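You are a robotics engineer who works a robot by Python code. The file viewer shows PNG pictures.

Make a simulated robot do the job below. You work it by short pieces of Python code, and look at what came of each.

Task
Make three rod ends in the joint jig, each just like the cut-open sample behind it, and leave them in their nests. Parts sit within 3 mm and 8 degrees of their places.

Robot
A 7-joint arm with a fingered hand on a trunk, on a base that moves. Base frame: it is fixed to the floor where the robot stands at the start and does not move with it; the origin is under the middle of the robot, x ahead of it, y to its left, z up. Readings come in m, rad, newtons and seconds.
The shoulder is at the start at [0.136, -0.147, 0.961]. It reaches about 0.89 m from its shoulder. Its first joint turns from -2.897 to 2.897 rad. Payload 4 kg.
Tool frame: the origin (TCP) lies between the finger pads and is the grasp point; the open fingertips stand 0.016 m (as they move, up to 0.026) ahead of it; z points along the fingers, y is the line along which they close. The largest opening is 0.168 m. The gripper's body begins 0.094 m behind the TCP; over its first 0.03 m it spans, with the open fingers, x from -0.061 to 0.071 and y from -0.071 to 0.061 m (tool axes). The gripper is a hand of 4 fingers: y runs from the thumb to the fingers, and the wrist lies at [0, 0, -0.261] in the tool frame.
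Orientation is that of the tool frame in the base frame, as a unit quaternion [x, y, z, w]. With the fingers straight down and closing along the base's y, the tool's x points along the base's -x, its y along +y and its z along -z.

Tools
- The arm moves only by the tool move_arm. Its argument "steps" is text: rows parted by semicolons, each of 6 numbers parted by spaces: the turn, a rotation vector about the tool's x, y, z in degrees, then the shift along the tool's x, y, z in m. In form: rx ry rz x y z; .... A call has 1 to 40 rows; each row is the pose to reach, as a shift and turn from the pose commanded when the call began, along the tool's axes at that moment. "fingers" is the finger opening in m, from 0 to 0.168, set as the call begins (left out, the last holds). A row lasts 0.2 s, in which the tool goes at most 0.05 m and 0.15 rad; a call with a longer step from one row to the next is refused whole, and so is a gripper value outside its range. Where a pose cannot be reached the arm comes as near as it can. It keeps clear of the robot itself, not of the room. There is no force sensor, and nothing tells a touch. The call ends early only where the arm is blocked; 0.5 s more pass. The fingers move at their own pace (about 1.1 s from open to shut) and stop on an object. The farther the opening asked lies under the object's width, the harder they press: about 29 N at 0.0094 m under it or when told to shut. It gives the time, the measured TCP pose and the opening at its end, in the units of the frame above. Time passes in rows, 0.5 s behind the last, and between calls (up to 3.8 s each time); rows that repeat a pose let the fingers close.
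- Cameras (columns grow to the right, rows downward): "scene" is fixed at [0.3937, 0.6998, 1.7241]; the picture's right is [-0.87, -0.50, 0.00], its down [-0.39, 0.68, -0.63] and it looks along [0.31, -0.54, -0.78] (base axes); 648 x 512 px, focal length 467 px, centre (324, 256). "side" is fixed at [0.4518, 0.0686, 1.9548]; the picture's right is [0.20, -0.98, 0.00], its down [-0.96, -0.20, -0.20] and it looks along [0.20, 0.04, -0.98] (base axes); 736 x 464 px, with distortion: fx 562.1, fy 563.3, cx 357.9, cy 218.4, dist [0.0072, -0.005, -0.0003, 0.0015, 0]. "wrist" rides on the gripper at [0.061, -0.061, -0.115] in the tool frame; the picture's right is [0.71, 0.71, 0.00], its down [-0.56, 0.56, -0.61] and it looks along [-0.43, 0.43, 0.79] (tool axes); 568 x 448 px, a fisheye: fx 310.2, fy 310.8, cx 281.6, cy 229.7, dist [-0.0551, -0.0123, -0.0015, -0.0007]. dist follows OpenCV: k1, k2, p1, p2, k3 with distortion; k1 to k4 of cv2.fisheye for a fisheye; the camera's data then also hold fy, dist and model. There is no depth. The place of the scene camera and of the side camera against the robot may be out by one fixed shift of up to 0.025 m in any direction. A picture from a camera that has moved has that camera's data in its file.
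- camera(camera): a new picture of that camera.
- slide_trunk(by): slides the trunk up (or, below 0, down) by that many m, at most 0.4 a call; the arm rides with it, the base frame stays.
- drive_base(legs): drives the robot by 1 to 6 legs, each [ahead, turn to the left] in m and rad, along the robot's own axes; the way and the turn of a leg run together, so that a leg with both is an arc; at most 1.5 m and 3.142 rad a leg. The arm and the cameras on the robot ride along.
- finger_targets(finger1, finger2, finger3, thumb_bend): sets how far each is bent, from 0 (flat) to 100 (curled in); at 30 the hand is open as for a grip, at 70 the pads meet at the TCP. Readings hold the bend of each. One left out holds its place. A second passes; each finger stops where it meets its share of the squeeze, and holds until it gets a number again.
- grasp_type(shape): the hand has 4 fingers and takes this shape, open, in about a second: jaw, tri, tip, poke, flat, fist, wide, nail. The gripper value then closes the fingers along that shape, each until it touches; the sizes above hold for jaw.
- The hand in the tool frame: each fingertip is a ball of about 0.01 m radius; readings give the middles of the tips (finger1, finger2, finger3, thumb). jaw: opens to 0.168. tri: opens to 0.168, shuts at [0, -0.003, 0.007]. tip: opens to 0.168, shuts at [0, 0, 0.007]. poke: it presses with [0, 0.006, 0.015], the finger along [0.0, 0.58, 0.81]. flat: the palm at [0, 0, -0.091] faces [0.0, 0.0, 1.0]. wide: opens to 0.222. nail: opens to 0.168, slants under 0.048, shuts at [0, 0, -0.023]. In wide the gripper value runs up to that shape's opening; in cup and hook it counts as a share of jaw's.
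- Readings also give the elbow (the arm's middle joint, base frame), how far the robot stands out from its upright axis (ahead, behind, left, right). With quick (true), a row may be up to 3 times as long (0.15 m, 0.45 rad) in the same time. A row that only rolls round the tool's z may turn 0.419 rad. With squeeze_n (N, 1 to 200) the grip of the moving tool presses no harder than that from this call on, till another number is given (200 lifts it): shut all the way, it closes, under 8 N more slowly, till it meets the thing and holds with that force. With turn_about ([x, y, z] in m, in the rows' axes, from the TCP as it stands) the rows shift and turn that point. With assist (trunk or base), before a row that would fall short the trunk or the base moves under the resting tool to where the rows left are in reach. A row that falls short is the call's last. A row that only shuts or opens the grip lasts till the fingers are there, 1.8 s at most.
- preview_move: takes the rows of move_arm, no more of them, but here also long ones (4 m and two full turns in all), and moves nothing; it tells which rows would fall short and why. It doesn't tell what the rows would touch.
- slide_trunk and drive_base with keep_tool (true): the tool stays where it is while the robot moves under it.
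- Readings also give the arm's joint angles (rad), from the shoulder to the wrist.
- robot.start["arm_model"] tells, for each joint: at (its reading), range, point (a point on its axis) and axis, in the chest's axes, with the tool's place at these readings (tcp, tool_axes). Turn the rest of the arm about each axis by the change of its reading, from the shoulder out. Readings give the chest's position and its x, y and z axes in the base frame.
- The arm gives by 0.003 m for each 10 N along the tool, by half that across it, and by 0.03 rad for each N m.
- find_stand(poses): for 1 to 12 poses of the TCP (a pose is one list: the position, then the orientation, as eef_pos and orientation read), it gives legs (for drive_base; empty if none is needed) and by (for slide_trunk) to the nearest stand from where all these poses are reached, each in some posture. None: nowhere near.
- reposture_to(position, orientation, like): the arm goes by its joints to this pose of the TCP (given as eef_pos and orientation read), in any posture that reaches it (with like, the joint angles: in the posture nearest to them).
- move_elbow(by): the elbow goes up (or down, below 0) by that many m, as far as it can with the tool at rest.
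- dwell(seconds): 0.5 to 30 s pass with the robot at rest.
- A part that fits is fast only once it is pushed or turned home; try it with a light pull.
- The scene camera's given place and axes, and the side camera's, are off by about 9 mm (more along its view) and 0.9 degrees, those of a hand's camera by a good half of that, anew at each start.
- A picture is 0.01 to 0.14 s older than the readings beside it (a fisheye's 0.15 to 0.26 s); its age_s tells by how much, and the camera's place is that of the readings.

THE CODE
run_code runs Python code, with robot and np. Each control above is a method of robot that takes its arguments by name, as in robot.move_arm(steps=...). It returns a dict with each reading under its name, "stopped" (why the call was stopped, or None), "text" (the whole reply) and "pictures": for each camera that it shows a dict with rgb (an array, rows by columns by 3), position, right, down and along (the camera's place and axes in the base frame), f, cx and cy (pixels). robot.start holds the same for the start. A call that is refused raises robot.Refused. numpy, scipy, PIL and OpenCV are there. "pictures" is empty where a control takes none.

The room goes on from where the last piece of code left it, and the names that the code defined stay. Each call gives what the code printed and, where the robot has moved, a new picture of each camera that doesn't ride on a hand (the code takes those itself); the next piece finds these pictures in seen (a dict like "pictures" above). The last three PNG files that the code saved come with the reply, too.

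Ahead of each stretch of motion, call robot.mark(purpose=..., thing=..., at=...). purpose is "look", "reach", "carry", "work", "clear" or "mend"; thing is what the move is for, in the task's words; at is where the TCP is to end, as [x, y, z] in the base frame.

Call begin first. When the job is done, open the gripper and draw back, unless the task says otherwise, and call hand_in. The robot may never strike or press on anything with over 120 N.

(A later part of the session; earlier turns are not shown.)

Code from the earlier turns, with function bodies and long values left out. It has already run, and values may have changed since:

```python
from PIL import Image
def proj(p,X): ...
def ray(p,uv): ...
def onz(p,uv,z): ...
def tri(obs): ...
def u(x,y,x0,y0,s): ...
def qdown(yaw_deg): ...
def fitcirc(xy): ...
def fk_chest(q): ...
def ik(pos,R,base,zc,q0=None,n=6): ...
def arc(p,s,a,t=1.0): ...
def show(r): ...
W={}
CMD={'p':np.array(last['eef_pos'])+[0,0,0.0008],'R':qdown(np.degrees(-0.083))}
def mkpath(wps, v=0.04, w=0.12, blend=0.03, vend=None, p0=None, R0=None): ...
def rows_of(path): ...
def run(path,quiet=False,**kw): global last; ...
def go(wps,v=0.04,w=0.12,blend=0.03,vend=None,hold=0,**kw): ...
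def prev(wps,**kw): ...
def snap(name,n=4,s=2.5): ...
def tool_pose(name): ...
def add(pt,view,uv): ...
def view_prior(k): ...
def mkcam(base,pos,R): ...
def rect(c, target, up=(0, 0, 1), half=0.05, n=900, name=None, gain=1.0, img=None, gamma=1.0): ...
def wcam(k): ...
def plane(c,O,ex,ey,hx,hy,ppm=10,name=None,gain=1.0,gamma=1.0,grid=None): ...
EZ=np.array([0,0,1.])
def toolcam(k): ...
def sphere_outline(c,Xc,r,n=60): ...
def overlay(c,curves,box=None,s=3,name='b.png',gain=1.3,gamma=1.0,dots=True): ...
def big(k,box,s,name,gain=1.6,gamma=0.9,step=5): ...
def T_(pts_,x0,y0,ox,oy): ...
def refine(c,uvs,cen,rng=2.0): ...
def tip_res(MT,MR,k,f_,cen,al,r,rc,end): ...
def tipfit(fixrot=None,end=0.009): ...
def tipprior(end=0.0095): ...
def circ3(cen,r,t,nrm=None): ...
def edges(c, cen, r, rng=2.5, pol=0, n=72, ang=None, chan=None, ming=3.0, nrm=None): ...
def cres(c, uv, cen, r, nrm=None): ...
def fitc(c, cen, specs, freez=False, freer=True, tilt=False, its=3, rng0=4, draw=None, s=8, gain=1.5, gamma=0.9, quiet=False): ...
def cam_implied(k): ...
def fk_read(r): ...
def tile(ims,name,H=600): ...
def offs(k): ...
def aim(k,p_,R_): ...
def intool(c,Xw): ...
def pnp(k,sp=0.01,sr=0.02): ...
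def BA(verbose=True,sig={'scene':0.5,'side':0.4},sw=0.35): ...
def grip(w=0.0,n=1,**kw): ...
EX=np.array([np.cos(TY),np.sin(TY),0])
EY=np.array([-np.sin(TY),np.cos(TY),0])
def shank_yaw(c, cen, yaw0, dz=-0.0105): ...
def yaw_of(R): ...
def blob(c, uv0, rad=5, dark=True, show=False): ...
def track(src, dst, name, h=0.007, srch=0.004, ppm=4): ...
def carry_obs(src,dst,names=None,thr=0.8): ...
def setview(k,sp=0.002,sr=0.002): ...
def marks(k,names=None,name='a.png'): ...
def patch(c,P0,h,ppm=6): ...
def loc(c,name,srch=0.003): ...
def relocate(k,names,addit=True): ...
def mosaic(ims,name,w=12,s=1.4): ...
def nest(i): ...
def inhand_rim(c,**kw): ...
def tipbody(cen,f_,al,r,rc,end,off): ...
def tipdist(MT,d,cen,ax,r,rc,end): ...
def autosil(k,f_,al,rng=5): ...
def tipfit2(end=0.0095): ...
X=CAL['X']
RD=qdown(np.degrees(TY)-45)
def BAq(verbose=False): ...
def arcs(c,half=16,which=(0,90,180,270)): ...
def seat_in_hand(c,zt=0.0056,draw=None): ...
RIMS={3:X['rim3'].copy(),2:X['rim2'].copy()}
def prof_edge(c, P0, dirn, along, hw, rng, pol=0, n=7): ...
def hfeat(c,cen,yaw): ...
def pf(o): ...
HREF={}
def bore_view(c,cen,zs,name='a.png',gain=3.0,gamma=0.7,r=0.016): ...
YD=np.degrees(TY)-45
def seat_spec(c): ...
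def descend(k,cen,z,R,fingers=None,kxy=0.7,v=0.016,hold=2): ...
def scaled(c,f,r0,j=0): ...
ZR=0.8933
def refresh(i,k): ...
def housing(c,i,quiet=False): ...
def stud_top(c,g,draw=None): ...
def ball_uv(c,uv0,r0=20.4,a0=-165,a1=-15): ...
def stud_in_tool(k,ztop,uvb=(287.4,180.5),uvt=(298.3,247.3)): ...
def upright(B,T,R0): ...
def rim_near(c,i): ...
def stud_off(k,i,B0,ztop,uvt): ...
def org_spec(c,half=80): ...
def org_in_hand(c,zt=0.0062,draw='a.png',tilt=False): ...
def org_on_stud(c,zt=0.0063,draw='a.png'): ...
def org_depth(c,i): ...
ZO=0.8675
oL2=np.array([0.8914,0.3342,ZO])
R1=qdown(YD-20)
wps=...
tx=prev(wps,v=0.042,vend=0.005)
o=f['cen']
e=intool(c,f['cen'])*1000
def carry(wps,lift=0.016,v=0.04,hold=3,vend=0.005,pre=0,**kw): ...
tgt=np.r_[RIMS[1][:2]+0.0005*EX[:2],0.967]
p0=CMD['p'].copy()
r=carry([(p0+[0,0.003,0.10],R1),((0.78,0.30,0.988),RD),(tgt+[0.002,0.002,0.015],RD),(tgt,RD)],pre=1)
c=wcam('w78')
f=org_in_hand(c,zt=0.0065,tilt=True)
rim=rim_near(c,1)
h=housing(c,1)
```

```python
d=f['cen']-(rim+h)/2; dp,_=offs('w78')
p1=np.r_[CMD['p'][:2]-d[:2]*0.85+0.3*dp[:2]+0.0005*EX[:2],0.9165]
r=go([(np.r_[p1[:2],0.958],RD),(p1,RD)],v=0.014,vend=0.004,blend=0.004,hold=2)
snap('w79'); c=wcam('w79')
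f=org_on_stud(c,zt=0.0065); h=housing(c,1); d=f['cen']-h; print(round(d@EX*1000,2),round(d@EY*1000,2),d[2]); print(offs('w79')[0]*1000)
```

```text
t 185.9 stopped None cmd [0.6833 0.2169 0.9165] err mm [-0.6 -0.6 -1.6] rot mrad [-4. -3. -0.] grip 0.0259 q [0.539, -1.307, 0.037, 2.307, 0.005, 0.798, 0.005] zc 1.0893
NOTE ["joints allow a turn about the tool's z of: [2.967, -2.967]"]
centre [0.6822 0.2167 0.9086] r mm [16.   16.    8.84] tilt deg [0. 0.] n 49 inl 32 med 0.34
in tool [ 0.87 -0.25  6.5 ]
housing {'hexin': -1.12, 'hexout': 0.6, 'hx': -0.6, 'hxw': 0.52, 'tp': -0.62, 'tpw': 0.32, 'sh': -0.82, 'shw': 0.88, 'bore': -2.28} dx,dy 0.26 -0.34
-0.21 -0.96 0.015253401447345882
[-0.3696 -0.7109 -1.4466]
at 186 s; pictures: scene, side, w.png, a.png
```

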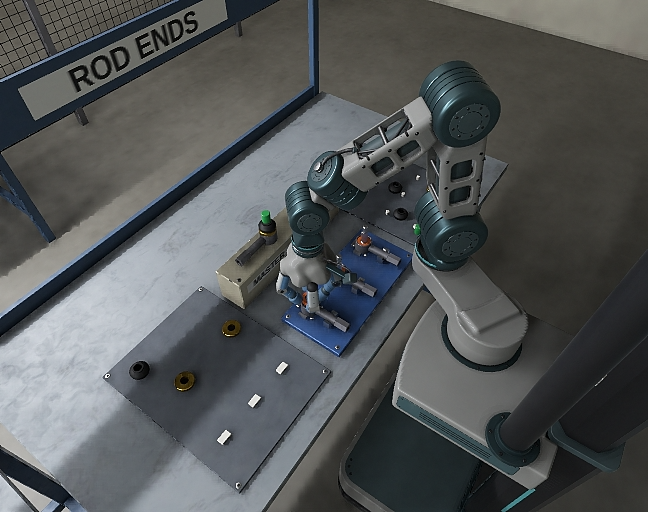

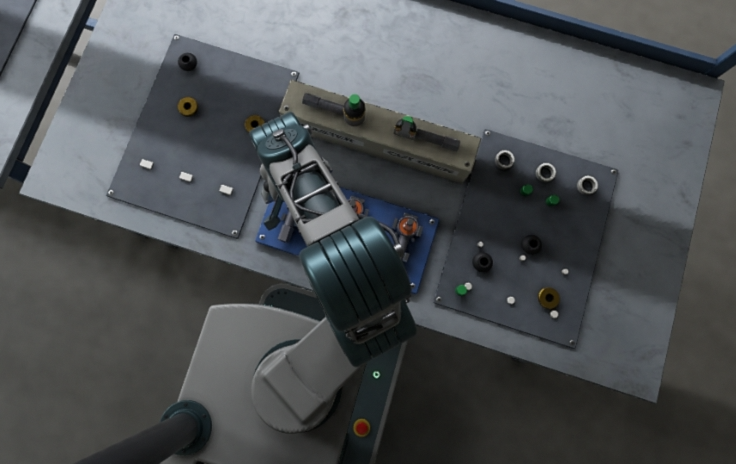

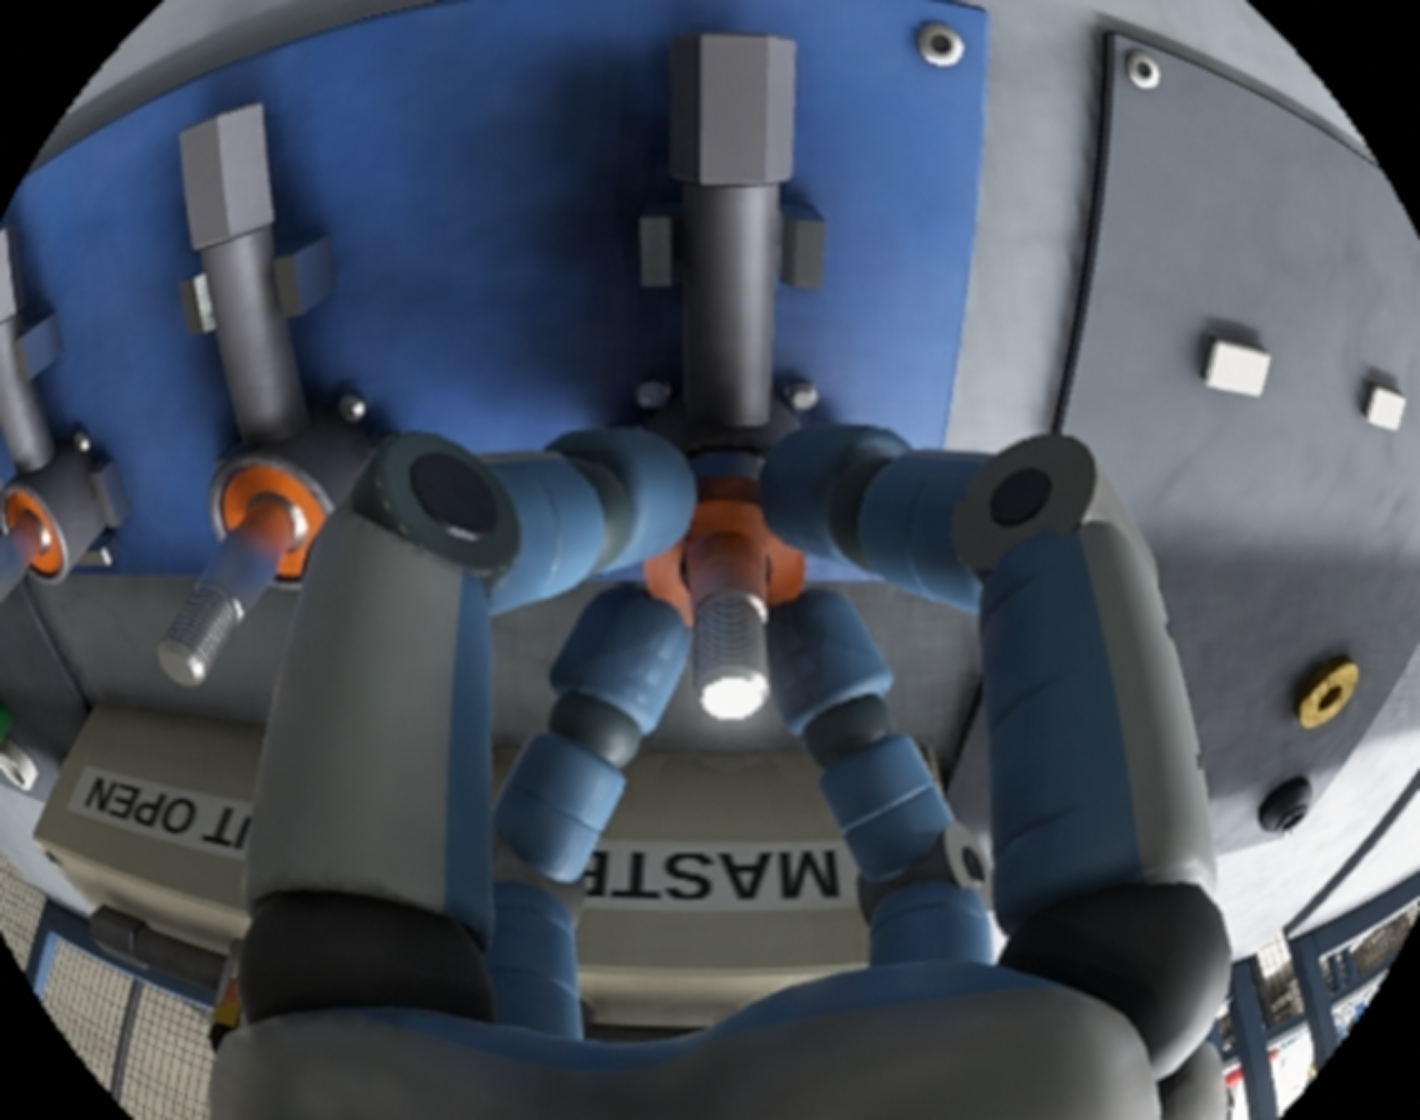

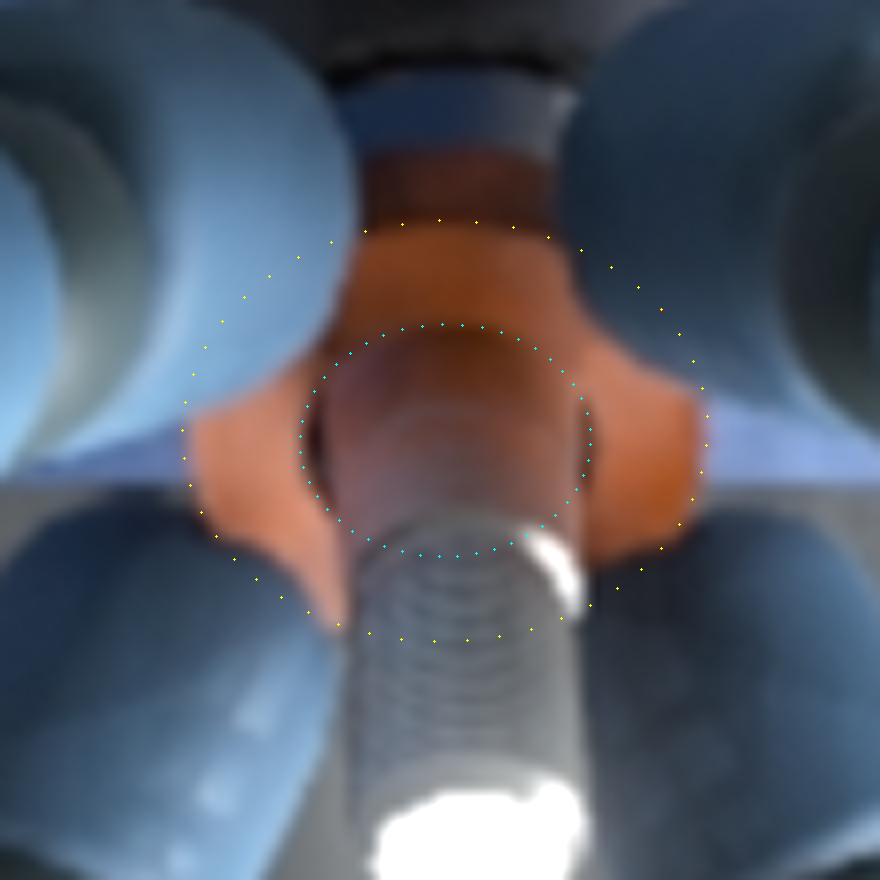

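```python
p1=np.r_[CMD['p'][:2]+0.0006*EY[:2]-0.0002*EX[:2],0.9088]
r=go([(np.r_[p1[:2],0.9155],RD),(p1,RD)],v=0.003,vend=0.002,blend=0.001,hold=1)
snap('w80'); c=wcam('w80'); f=org_on_stud(c,zt=0.0065); h=housing(c,1); d=f['cen']-h; print(round(d@EX*1000,2),round(d@EY*1000,2),d[2]); print(r['fingertips'])
```

```text
t 187.5 stopped None cmd [0.6832 0.2175 0.9088] err mm [-1.   0.8  1.7] rot mrad [ 0. -4. -0.] grip 0.026 q [0.534, -1.307, 0.049, 2.314, 0.005, 0.775, 0.01] zc 1.0894
NOTE ["joints allow a turn about the tool's z of: [2.967, -2.967]"]
centre [0.681  0.2189 0.9039] r mm [16.   16.    8.84] tilt deg [ 0. -0.] n 46 inl 42 med 0.19
in tool [ 0.83 -0.56  6.5 ]
housing {'hexin': -2.08, 'hexout': -0.44, 'hx': -0.14, 'hxw': 0.56, 'tp': -0.18, 'tpw': 0.32, 'sh': -0.32, 'shw': 0.92, 'bore': 1.04} dx,dy -0.74 0.15
-0.63 0.57 0.01058073735279852
[[0.0235, -0.0004, 0.0077], [0.0001, 0.0232, 0.0064], [-0.0235, 0.0, 0.0069], [-0.0005, -0.0208, 0.0075]]
at 187 s; pictures: scene, side, w.png, a.png
```

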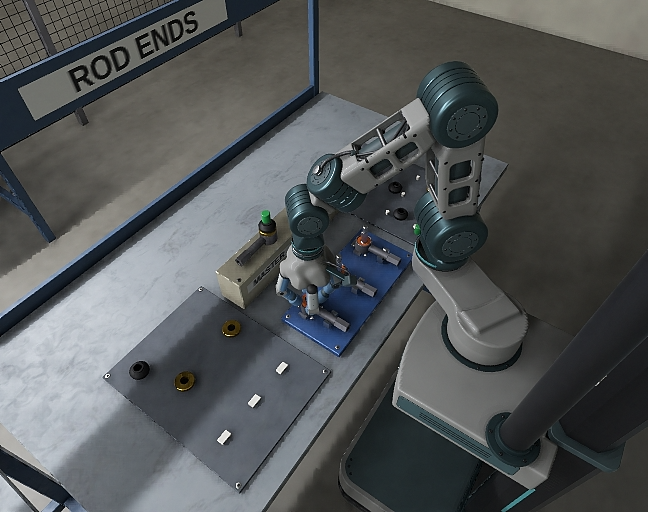

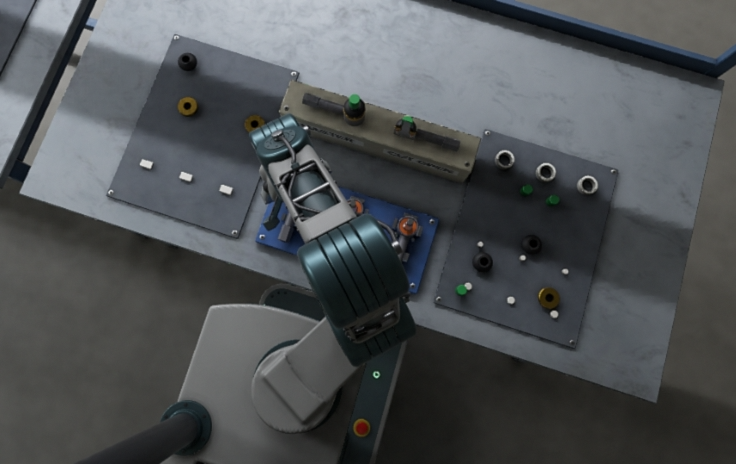

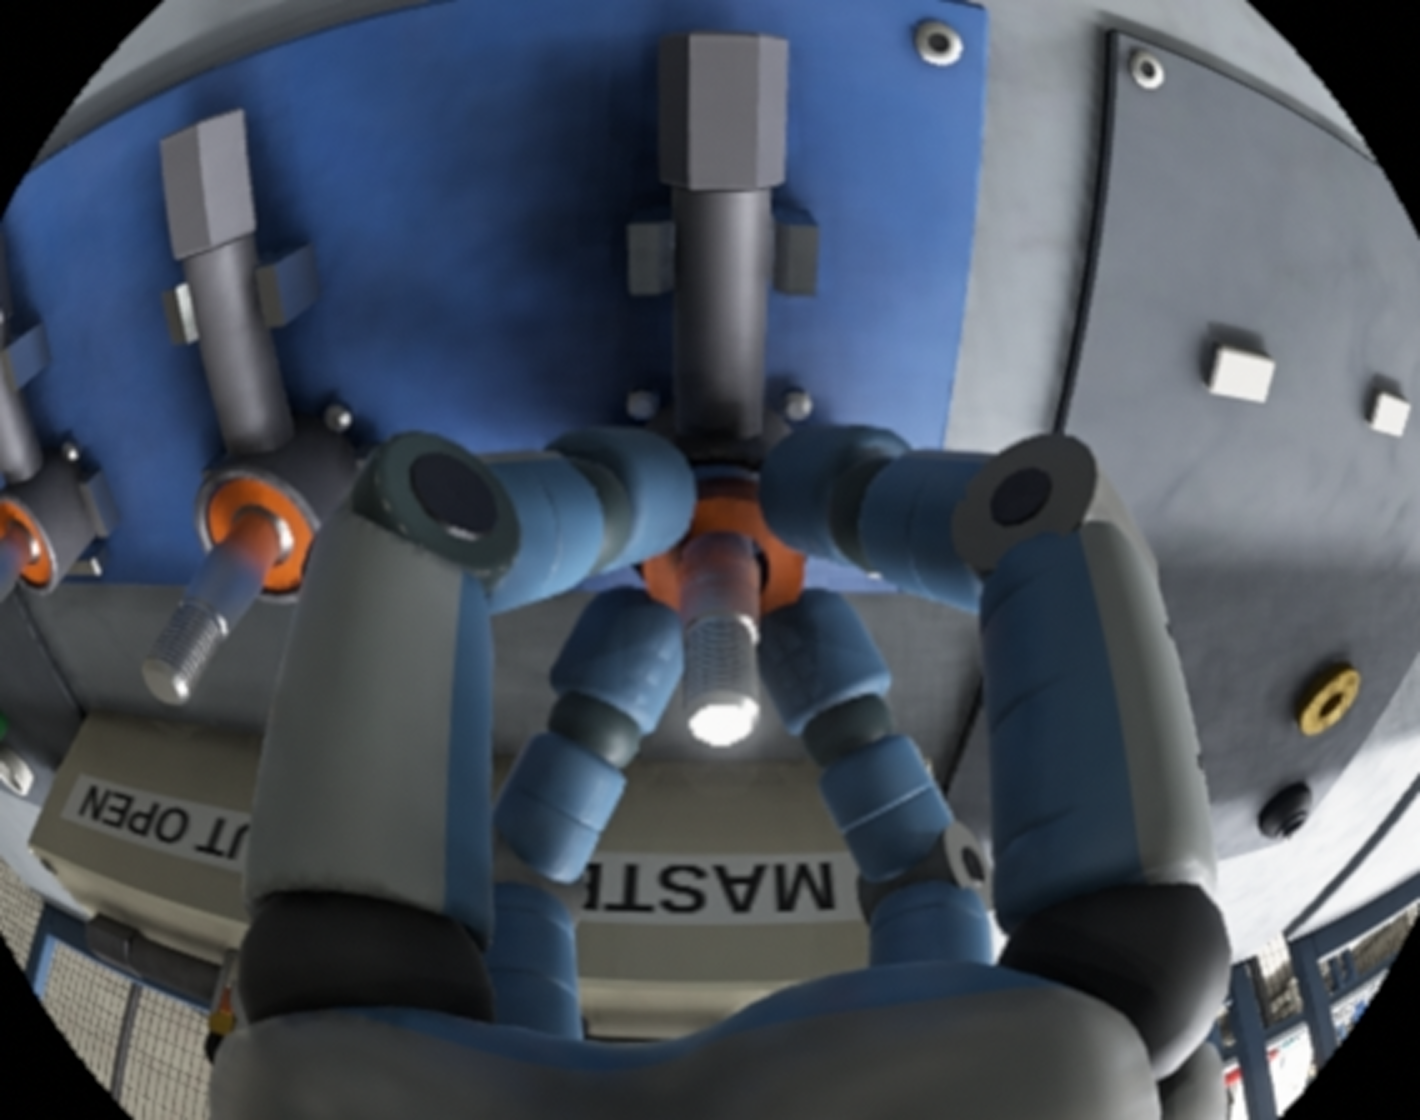

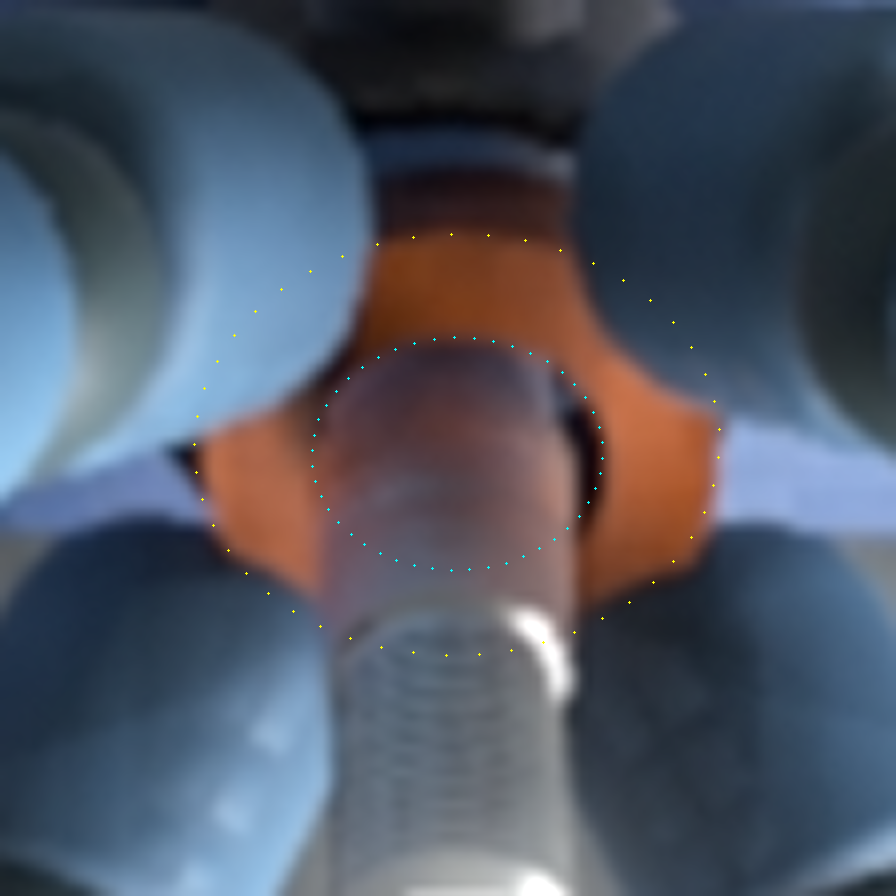

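```python
robot.mark(purpose='clear',thing='orange upper seat',at=[CMD['p'][0],CMD['p'][1],0.975])
r=grip(0.055,n=2)
snap('w81'); c=wcam('w81'); org_depth(c,1)
for i in HREF: print(i,pf(HREF[i]))
```

```text
t 188.8 stopped None cmd [0.6832 0.2175 0.9088] err mm [-0.6  0.9  0.1] rot mrad [-1. -2.  2.] grip 0.0539 q [0.534, -1.307, 0.054, 2.314, 0.005, 0.771, 0.01] zc 1.0893
NOTE ["joints allow a turn about the tool's z of: [2.967, -2.967]"]
tips [[0.037, -0.0004, 0.0066], [0.0004, 0.0372, 0.0071], [-0.0367, 0.0, 0.0073], [-0.0003, -0.0367, 0.0072]] [57.0, 57.0, 57.0, 57.0]
centre [0.6828 0.2182 0.8933] r mm [19.6] tilt deg [0. 0.] n 19 inl 19 med 0.11
centre [0.6823 0.218  0.8913] r mm [ 8.8 16. ] tilt deg [-0. -0.] n 57 inl 29 med 0.44
orange top - rim (mm) [-0.03 -0.23 -2.62]
1 {'hexin': -1.4, 'hexout': 0.36, 'hx': 0.02, 'hxw': 0.48, 'tp': -0.04, 'tpw': 0.28, 'sh': -0.54, 'shw': 0.56, 'bore': -0.24}
2 {'hexin': -1.56, 'hexout': 0.24, 'hx': -1.14, 'hxw': 0.48, 'tp': -1.18, 'tpw': 0.24, 'sh': -1.1, 'shw': 0.4, 'bore': -0.12}
3 {'hexin': -1.28, 'hexout': 0.52, 'hx': -0.74, 'hxw': 0.48, 'tp': -0.74, 'tpw': 0.32, 'sh': -0.8, 'shw': 0.76, 'bore': -0.2}
at 189 s; pictures: scene, side, w.png, a.png
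```

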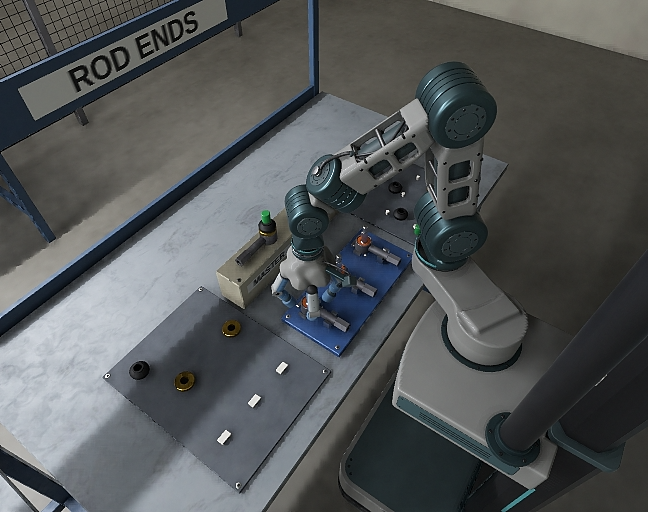

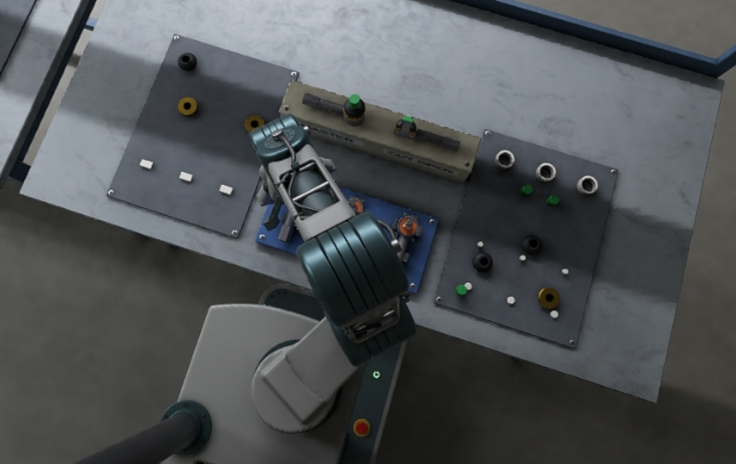

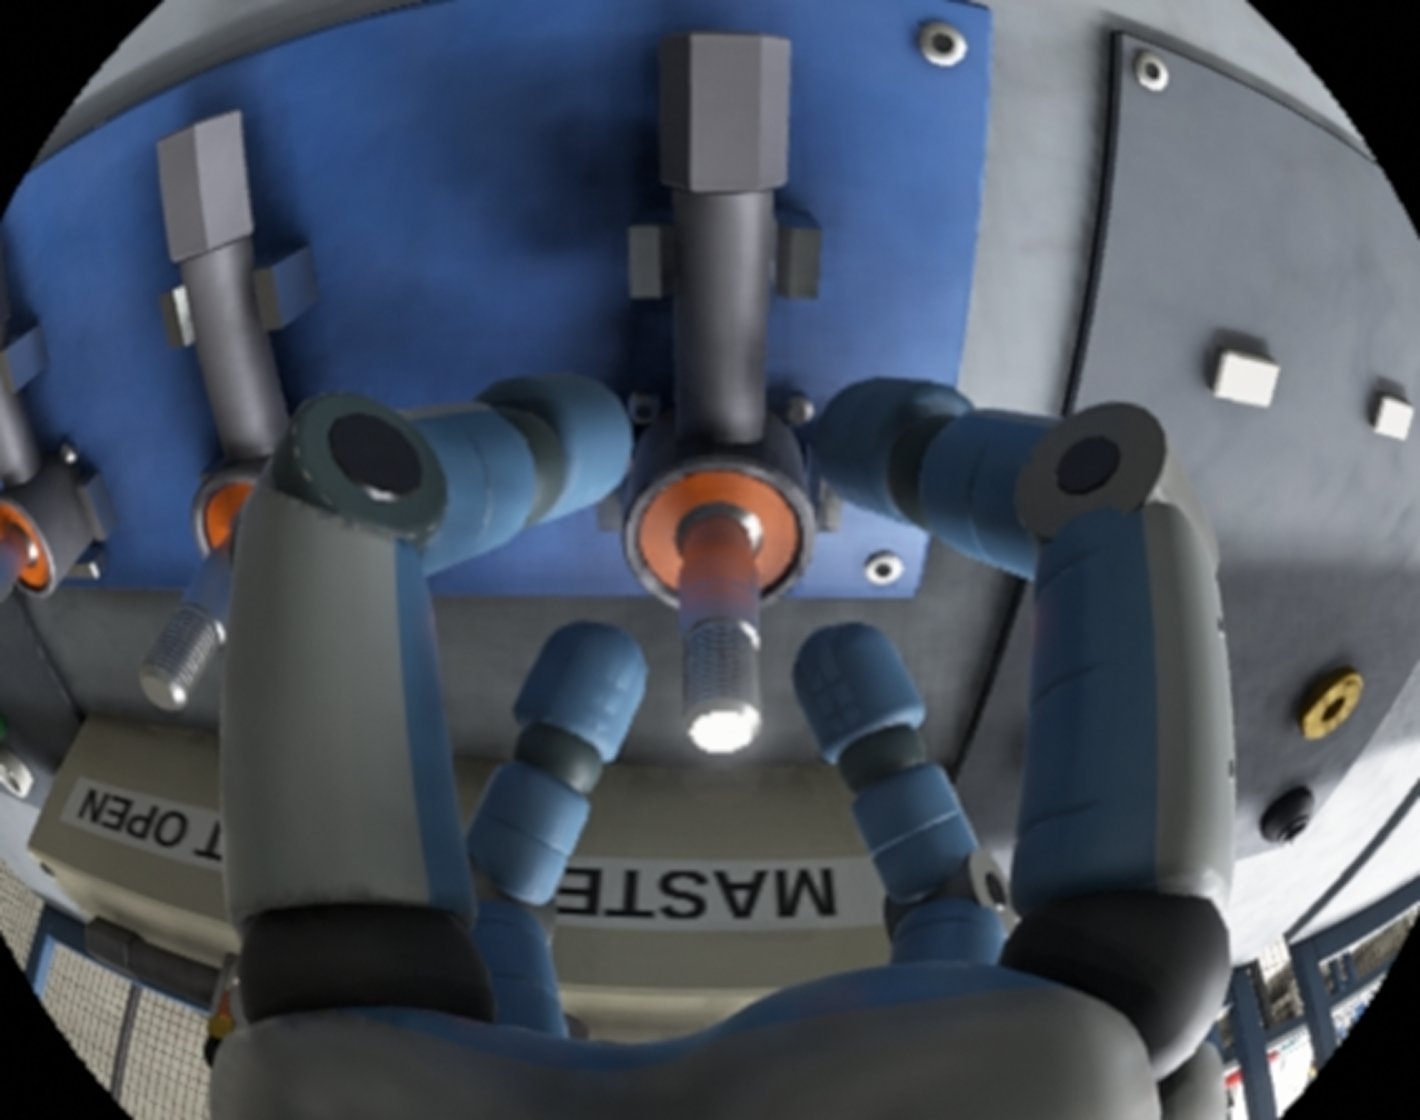

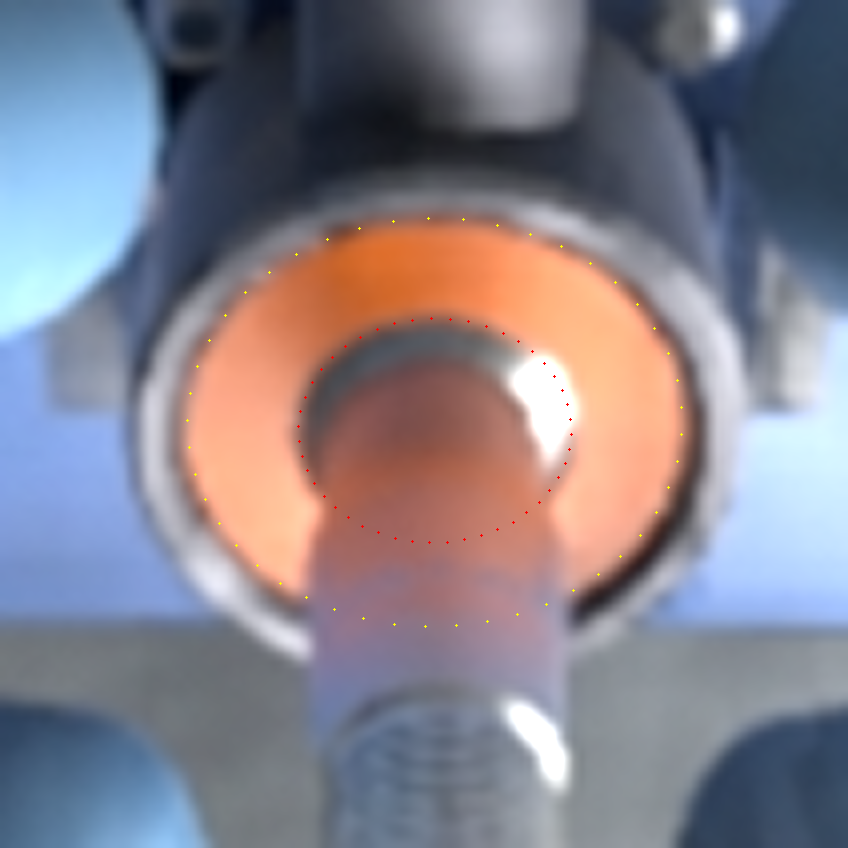

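```python
P=np.array([0.814,0.043,0.98]); L=[]
for k in W:
    try:
        c=wcam(k); q=proj(c,P)[0]; D=np.linalg.norm(c['position']-P)
        if 10<q[0]<558 and 10<q[1]<438: L.append((round(D,3),k,q.round(0),c['position'].round(3)))
    except Exception as e: pass
for l in sorted(L,key=lambda x:int(x[1][1:]) if x[1][1:].isdigit() else 0)[:14]: print(l)
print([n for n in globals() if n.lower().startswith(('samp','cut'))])
```

```text
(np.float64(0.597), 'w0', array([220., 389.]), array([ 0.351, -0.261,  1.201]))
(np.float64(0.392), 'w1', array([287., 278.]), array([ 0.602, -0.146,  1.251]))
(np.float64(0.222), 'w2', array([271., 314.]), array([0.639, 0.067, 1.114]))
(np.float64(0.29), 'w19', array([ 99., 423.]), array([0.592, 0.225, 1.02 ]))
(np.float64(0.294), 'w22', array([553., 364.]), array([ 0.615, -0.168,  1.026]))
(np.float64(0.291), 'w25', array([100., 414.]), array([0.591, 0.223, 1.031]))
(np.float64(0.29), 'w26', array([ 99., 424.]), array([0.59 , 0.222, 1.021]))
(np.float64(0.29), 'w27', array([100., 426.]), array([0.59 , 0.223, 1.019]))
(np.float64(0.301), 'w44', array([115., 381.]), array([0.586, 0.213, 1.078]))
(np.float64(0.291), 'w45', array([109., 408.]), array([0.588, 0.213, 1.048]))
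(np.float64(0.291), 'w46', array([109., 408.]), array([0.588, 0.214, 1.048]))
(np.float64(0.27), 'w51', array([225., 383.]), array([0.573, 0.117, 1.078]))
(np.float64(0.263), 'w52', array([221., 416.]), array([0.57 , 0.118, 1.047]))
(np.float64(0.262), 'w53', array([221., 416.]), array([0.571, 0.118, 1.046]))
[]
at 189 s; pictures: none, as the robot has not moved
```

```python
c=wcam('w2')
a=plane(c,np.array([0.814,0.043,0.982]),-EY,EZ,0.028,0.046,ppm=11,gain=1.5,gamma=0.8,grid=0.005)
c=wcam('w63'); b1=rect(c,np.r_[X['brass1'][:2],0.861],half=0.026,n=506,gain=1.8,gamma=0.8)
c=wcam('w71'); b2=rect(c,np.r_[X['brassL2'][:2],0.861],half=0.026,n=506,gain=1.2,gamma=0.8)
c=wcam('w69'); b3=rect(c,np.r_[X['brassL2'][:2],0.861],half=0.026,n=506,gain=1.8,gamma=0.8)
c=wcam('w69'); b4=rect(c,np.r_[X['brassL1'][:2],0.861],half=0.026,n=506,gain=1.4,gamma=0.8)
Image.fromarray(np.hstack([a[:1012],np.vstack([b1,b2])[:a.shape[0]],np.vstack([b3,b4])[:a.shape[0]]])).save('a.png')
```

```text
at 189 s; pictures: a.png
```

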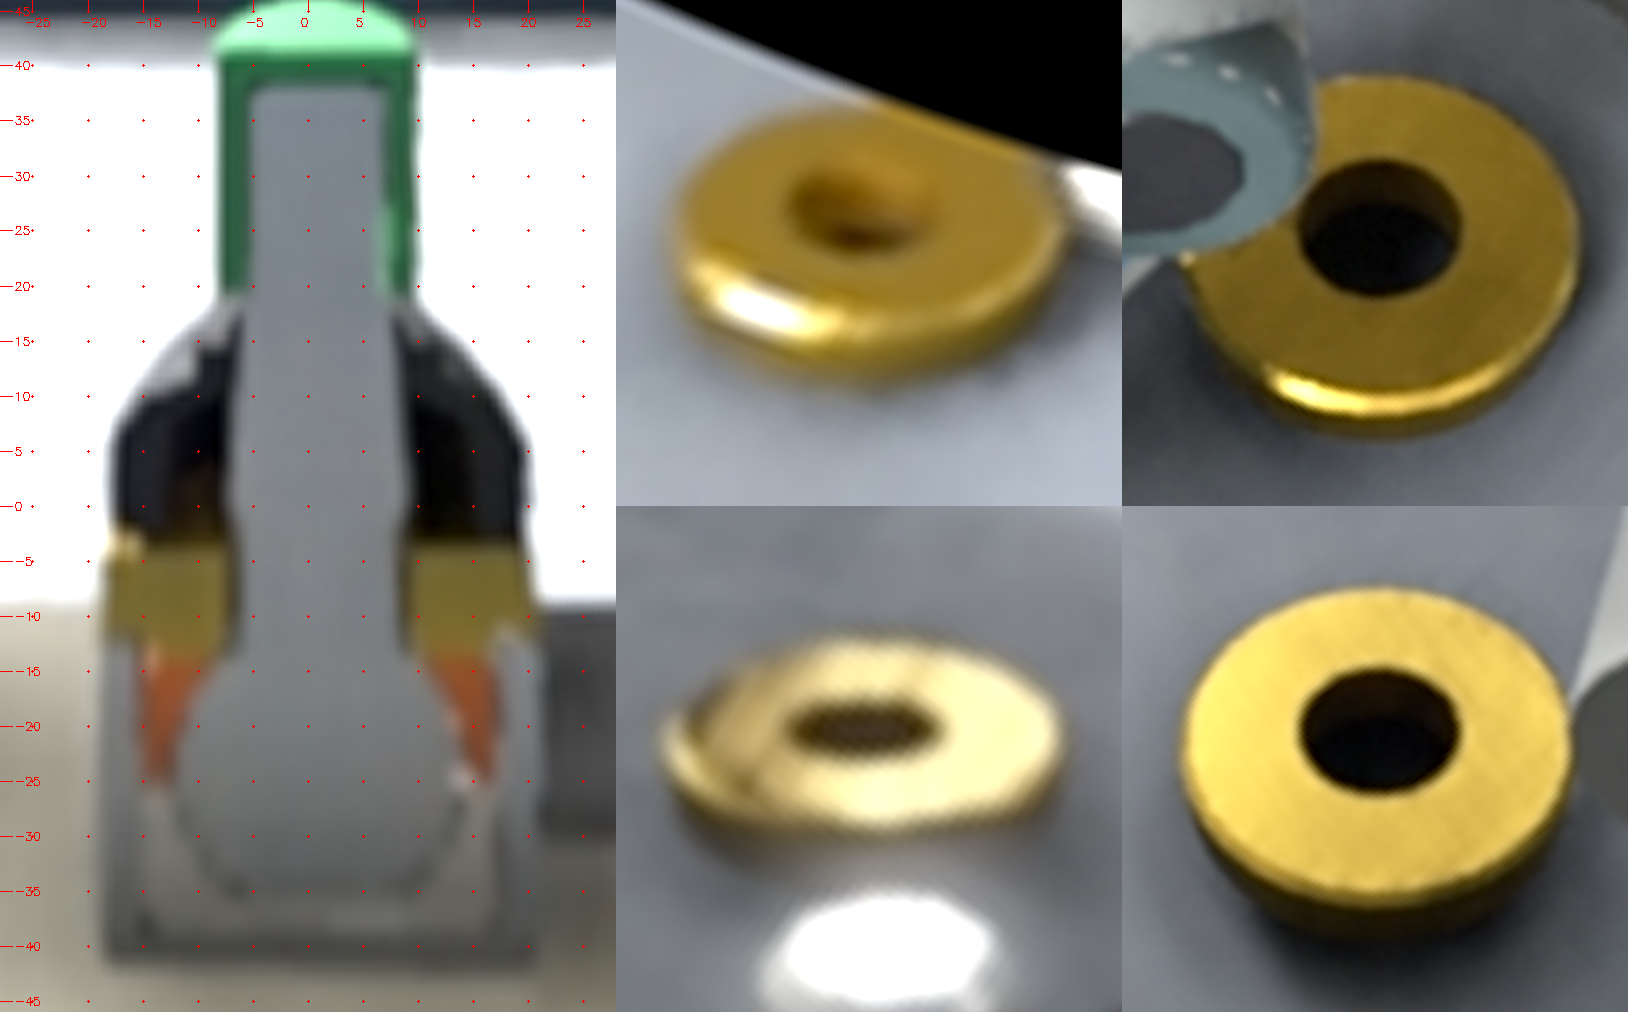

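```python
ZB=0.8662
b2=np.array([0.8054,0.3415,ZB]); R1=qdown(YD+22)
wps=[(np.r_[CMD['p'][:2],0.98],None),((0.76,0.315,0.985),R1),(np.r_[b2[:2]+[-0.004,0.002],0.965],R1),(np.r_[b2[:2],0.90],R1)]
tx=prev(wps,v=0.04,vend=0.005); print(tx); assert 'every row is in reach' in tx
robot.mark(purpose='reach',thing='brass cover',at=[b2[0],b2[1],0.873])
r=go(wps,v=0.04,vend=0.005,hold=3)
snap('w82'); c=wcam('w82')
def brs_spec(c,half=75):
    y=np.degrees(yaw_of(c['tool'][1]))+45
    return [dict(r=0.0193,pol=-1,chan=(.5,.5,-1),ang=[(y-half,y+half)]),dict(r=0.0082,pol=1,chan=(.5,.5,0))]
f=fitc(c,b2,brs_spec(c),rng0=5,draw='a.png',s=8,gain=1.3); print(intool(c,f['cen'])*1000, offs('w82')[0]*1000)
```

```text
every row is in reach
fingertips at the last pose, as now bent (base frame): [[0.772, 0.359, 0.893], [0.823, 0.374, 0.893], [0.837, 0.324, 0.893], [0.787, 0.309, 0.893]]
t 192.3 stopped None cmd [0.8054 0.3415 0.9   ] err mm [-1.8  0.9  1.1] rot mrad [ 2. -1. -0.] grip 0.0539 q [0.328, -1.112, 0.531, 1.665, 0.0, 0.946, -0.36] zc 1.0917
NOTE ["joints allow a turn about the tool's z of: [3.491, -2.618]"]
centre [0.8047 0.3423 0.8662] r mm [19.11  8.18] tilt deg [-0.  0.] n 102 inl 94 med 0.13
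[-0.5047  0.3954 34.6799] [-1.3037  0.6825  0.8798]
at 192 s; pictures: scene, side, w.png, a.png
```

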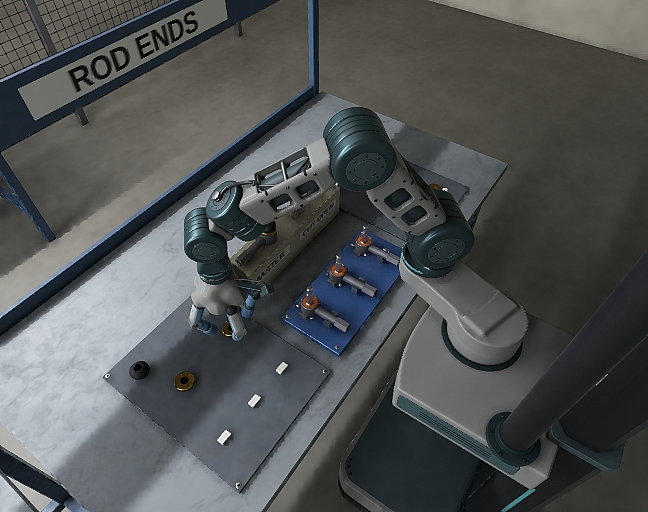

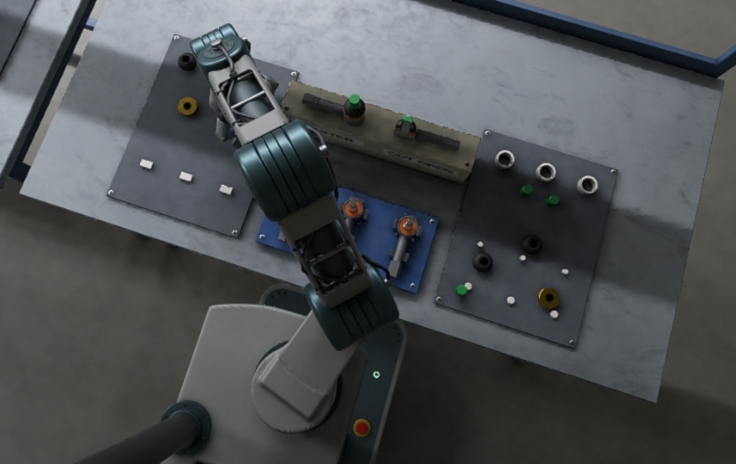

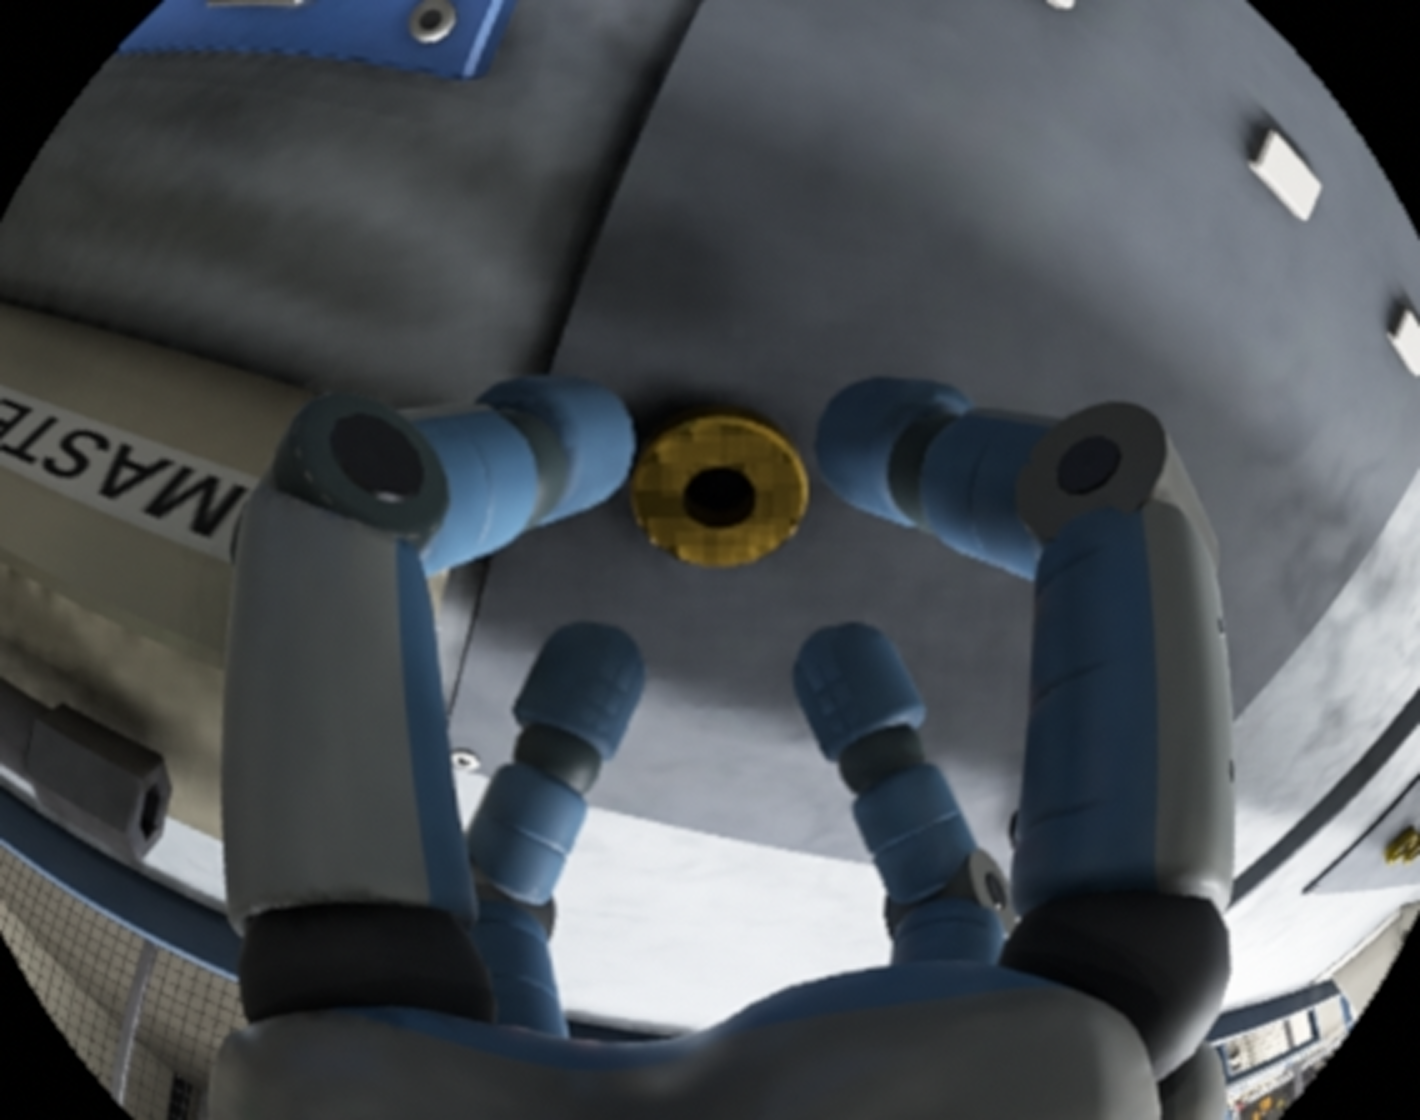

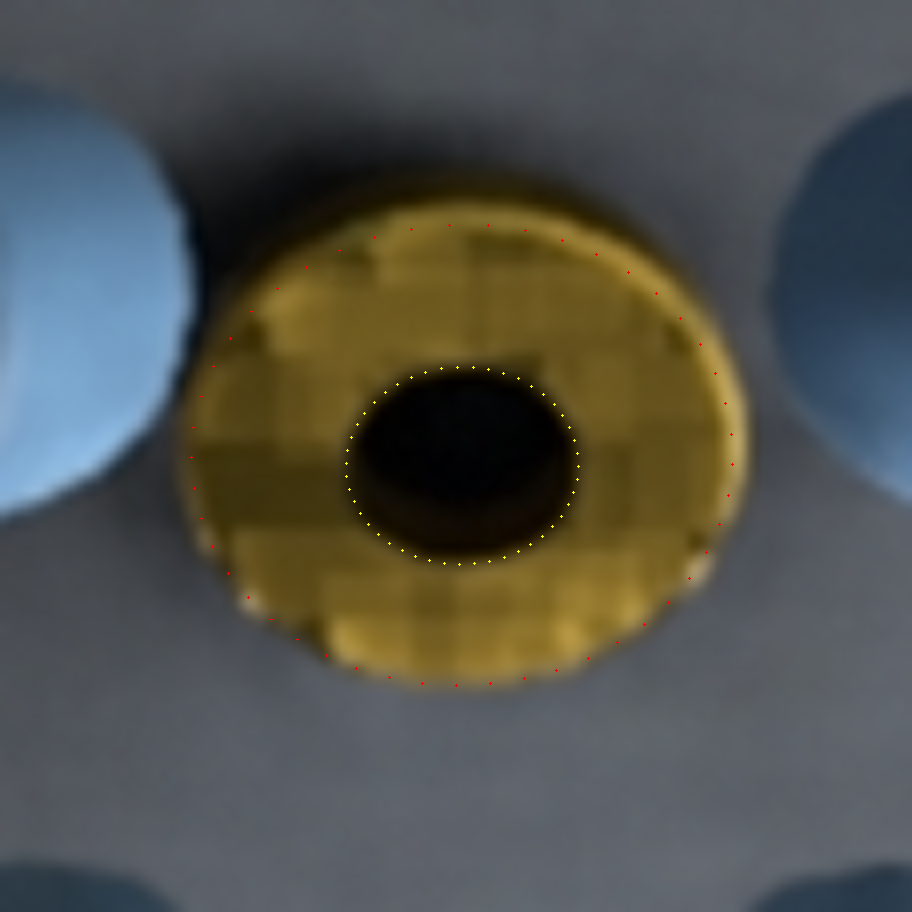

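```python
o=f['cen']
r=descend('w82',o,0.8724,R1,hold=2,kxy=0.6)
snap('w83'); c=wcam('w83'); f=fitc(c,o,brs_spec(c,60),rng0=4); e=intool(c,f['cen'])*1000; print(e, intool(c,scaled(c,f,0.0191))*1000)
assert np.abs(e[:2]).max()<1.6
r=grip(0,n=3,squeeze_n=10)
snap('w84'); c=wcam('w84')
def brs_in_hand(c,zt=0.0075,draw='a.png',tilt=False):
    g=c['tool'][0]+c['tool'][1].apply([0,0,zt])
    sp=[dict(r=0.0191,pol=-1,chan=(.5,.5,-1),ang=arcs(c,20,(0,))),dict(r=0.0200,dz=-0.001,pol=-1,chan=(.5,.5,-1),ang=arcs(c,12,(95,265))),dict(r=0.0082,pol=1,chan=(.5,.5,0))]
    f=fitc(c,g,sp,rng0=5,its=4,draw=draw,s=8,gain=1.3,tilt=tilt); print('in tool',(intool(c,f['cen'])*1000).round(2)); return f
f=brs_in_hand(c)
```

```text
t 193.6 stopped None cmd [0.8055 0.3419 0.8724] err mm [-1.7  0.1  0.5] rot mrad [ 2. -1. -0.] grip 0.054 q [0.326, -1.112, 0.583, 1.684, -0.002, 0.874, -0.356] zc 1.0918
NOTE ["joints allow a turn about the tool's z of: [3.491, -2.618]"]
centre [0.805  0.3408 0.8662] r mm [18.92  8.15] tilt deg [0. 0.] n 96 inl 90 med 0.13
by size: in tool [-2.2  0.3  8.4]
[-1.6489 -0.334   7.3064] [-2.2492  0.2937  8.4464]
Traceback (most recent call last):
  File "code110", line 4, in <module>
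    assert np.abs(e[:2]).max()<1.6
           ^^^^^^^^^^^^^^^^^^^^^^^
AssertionError
at 194 s; pictures: scene, side, w.png
```

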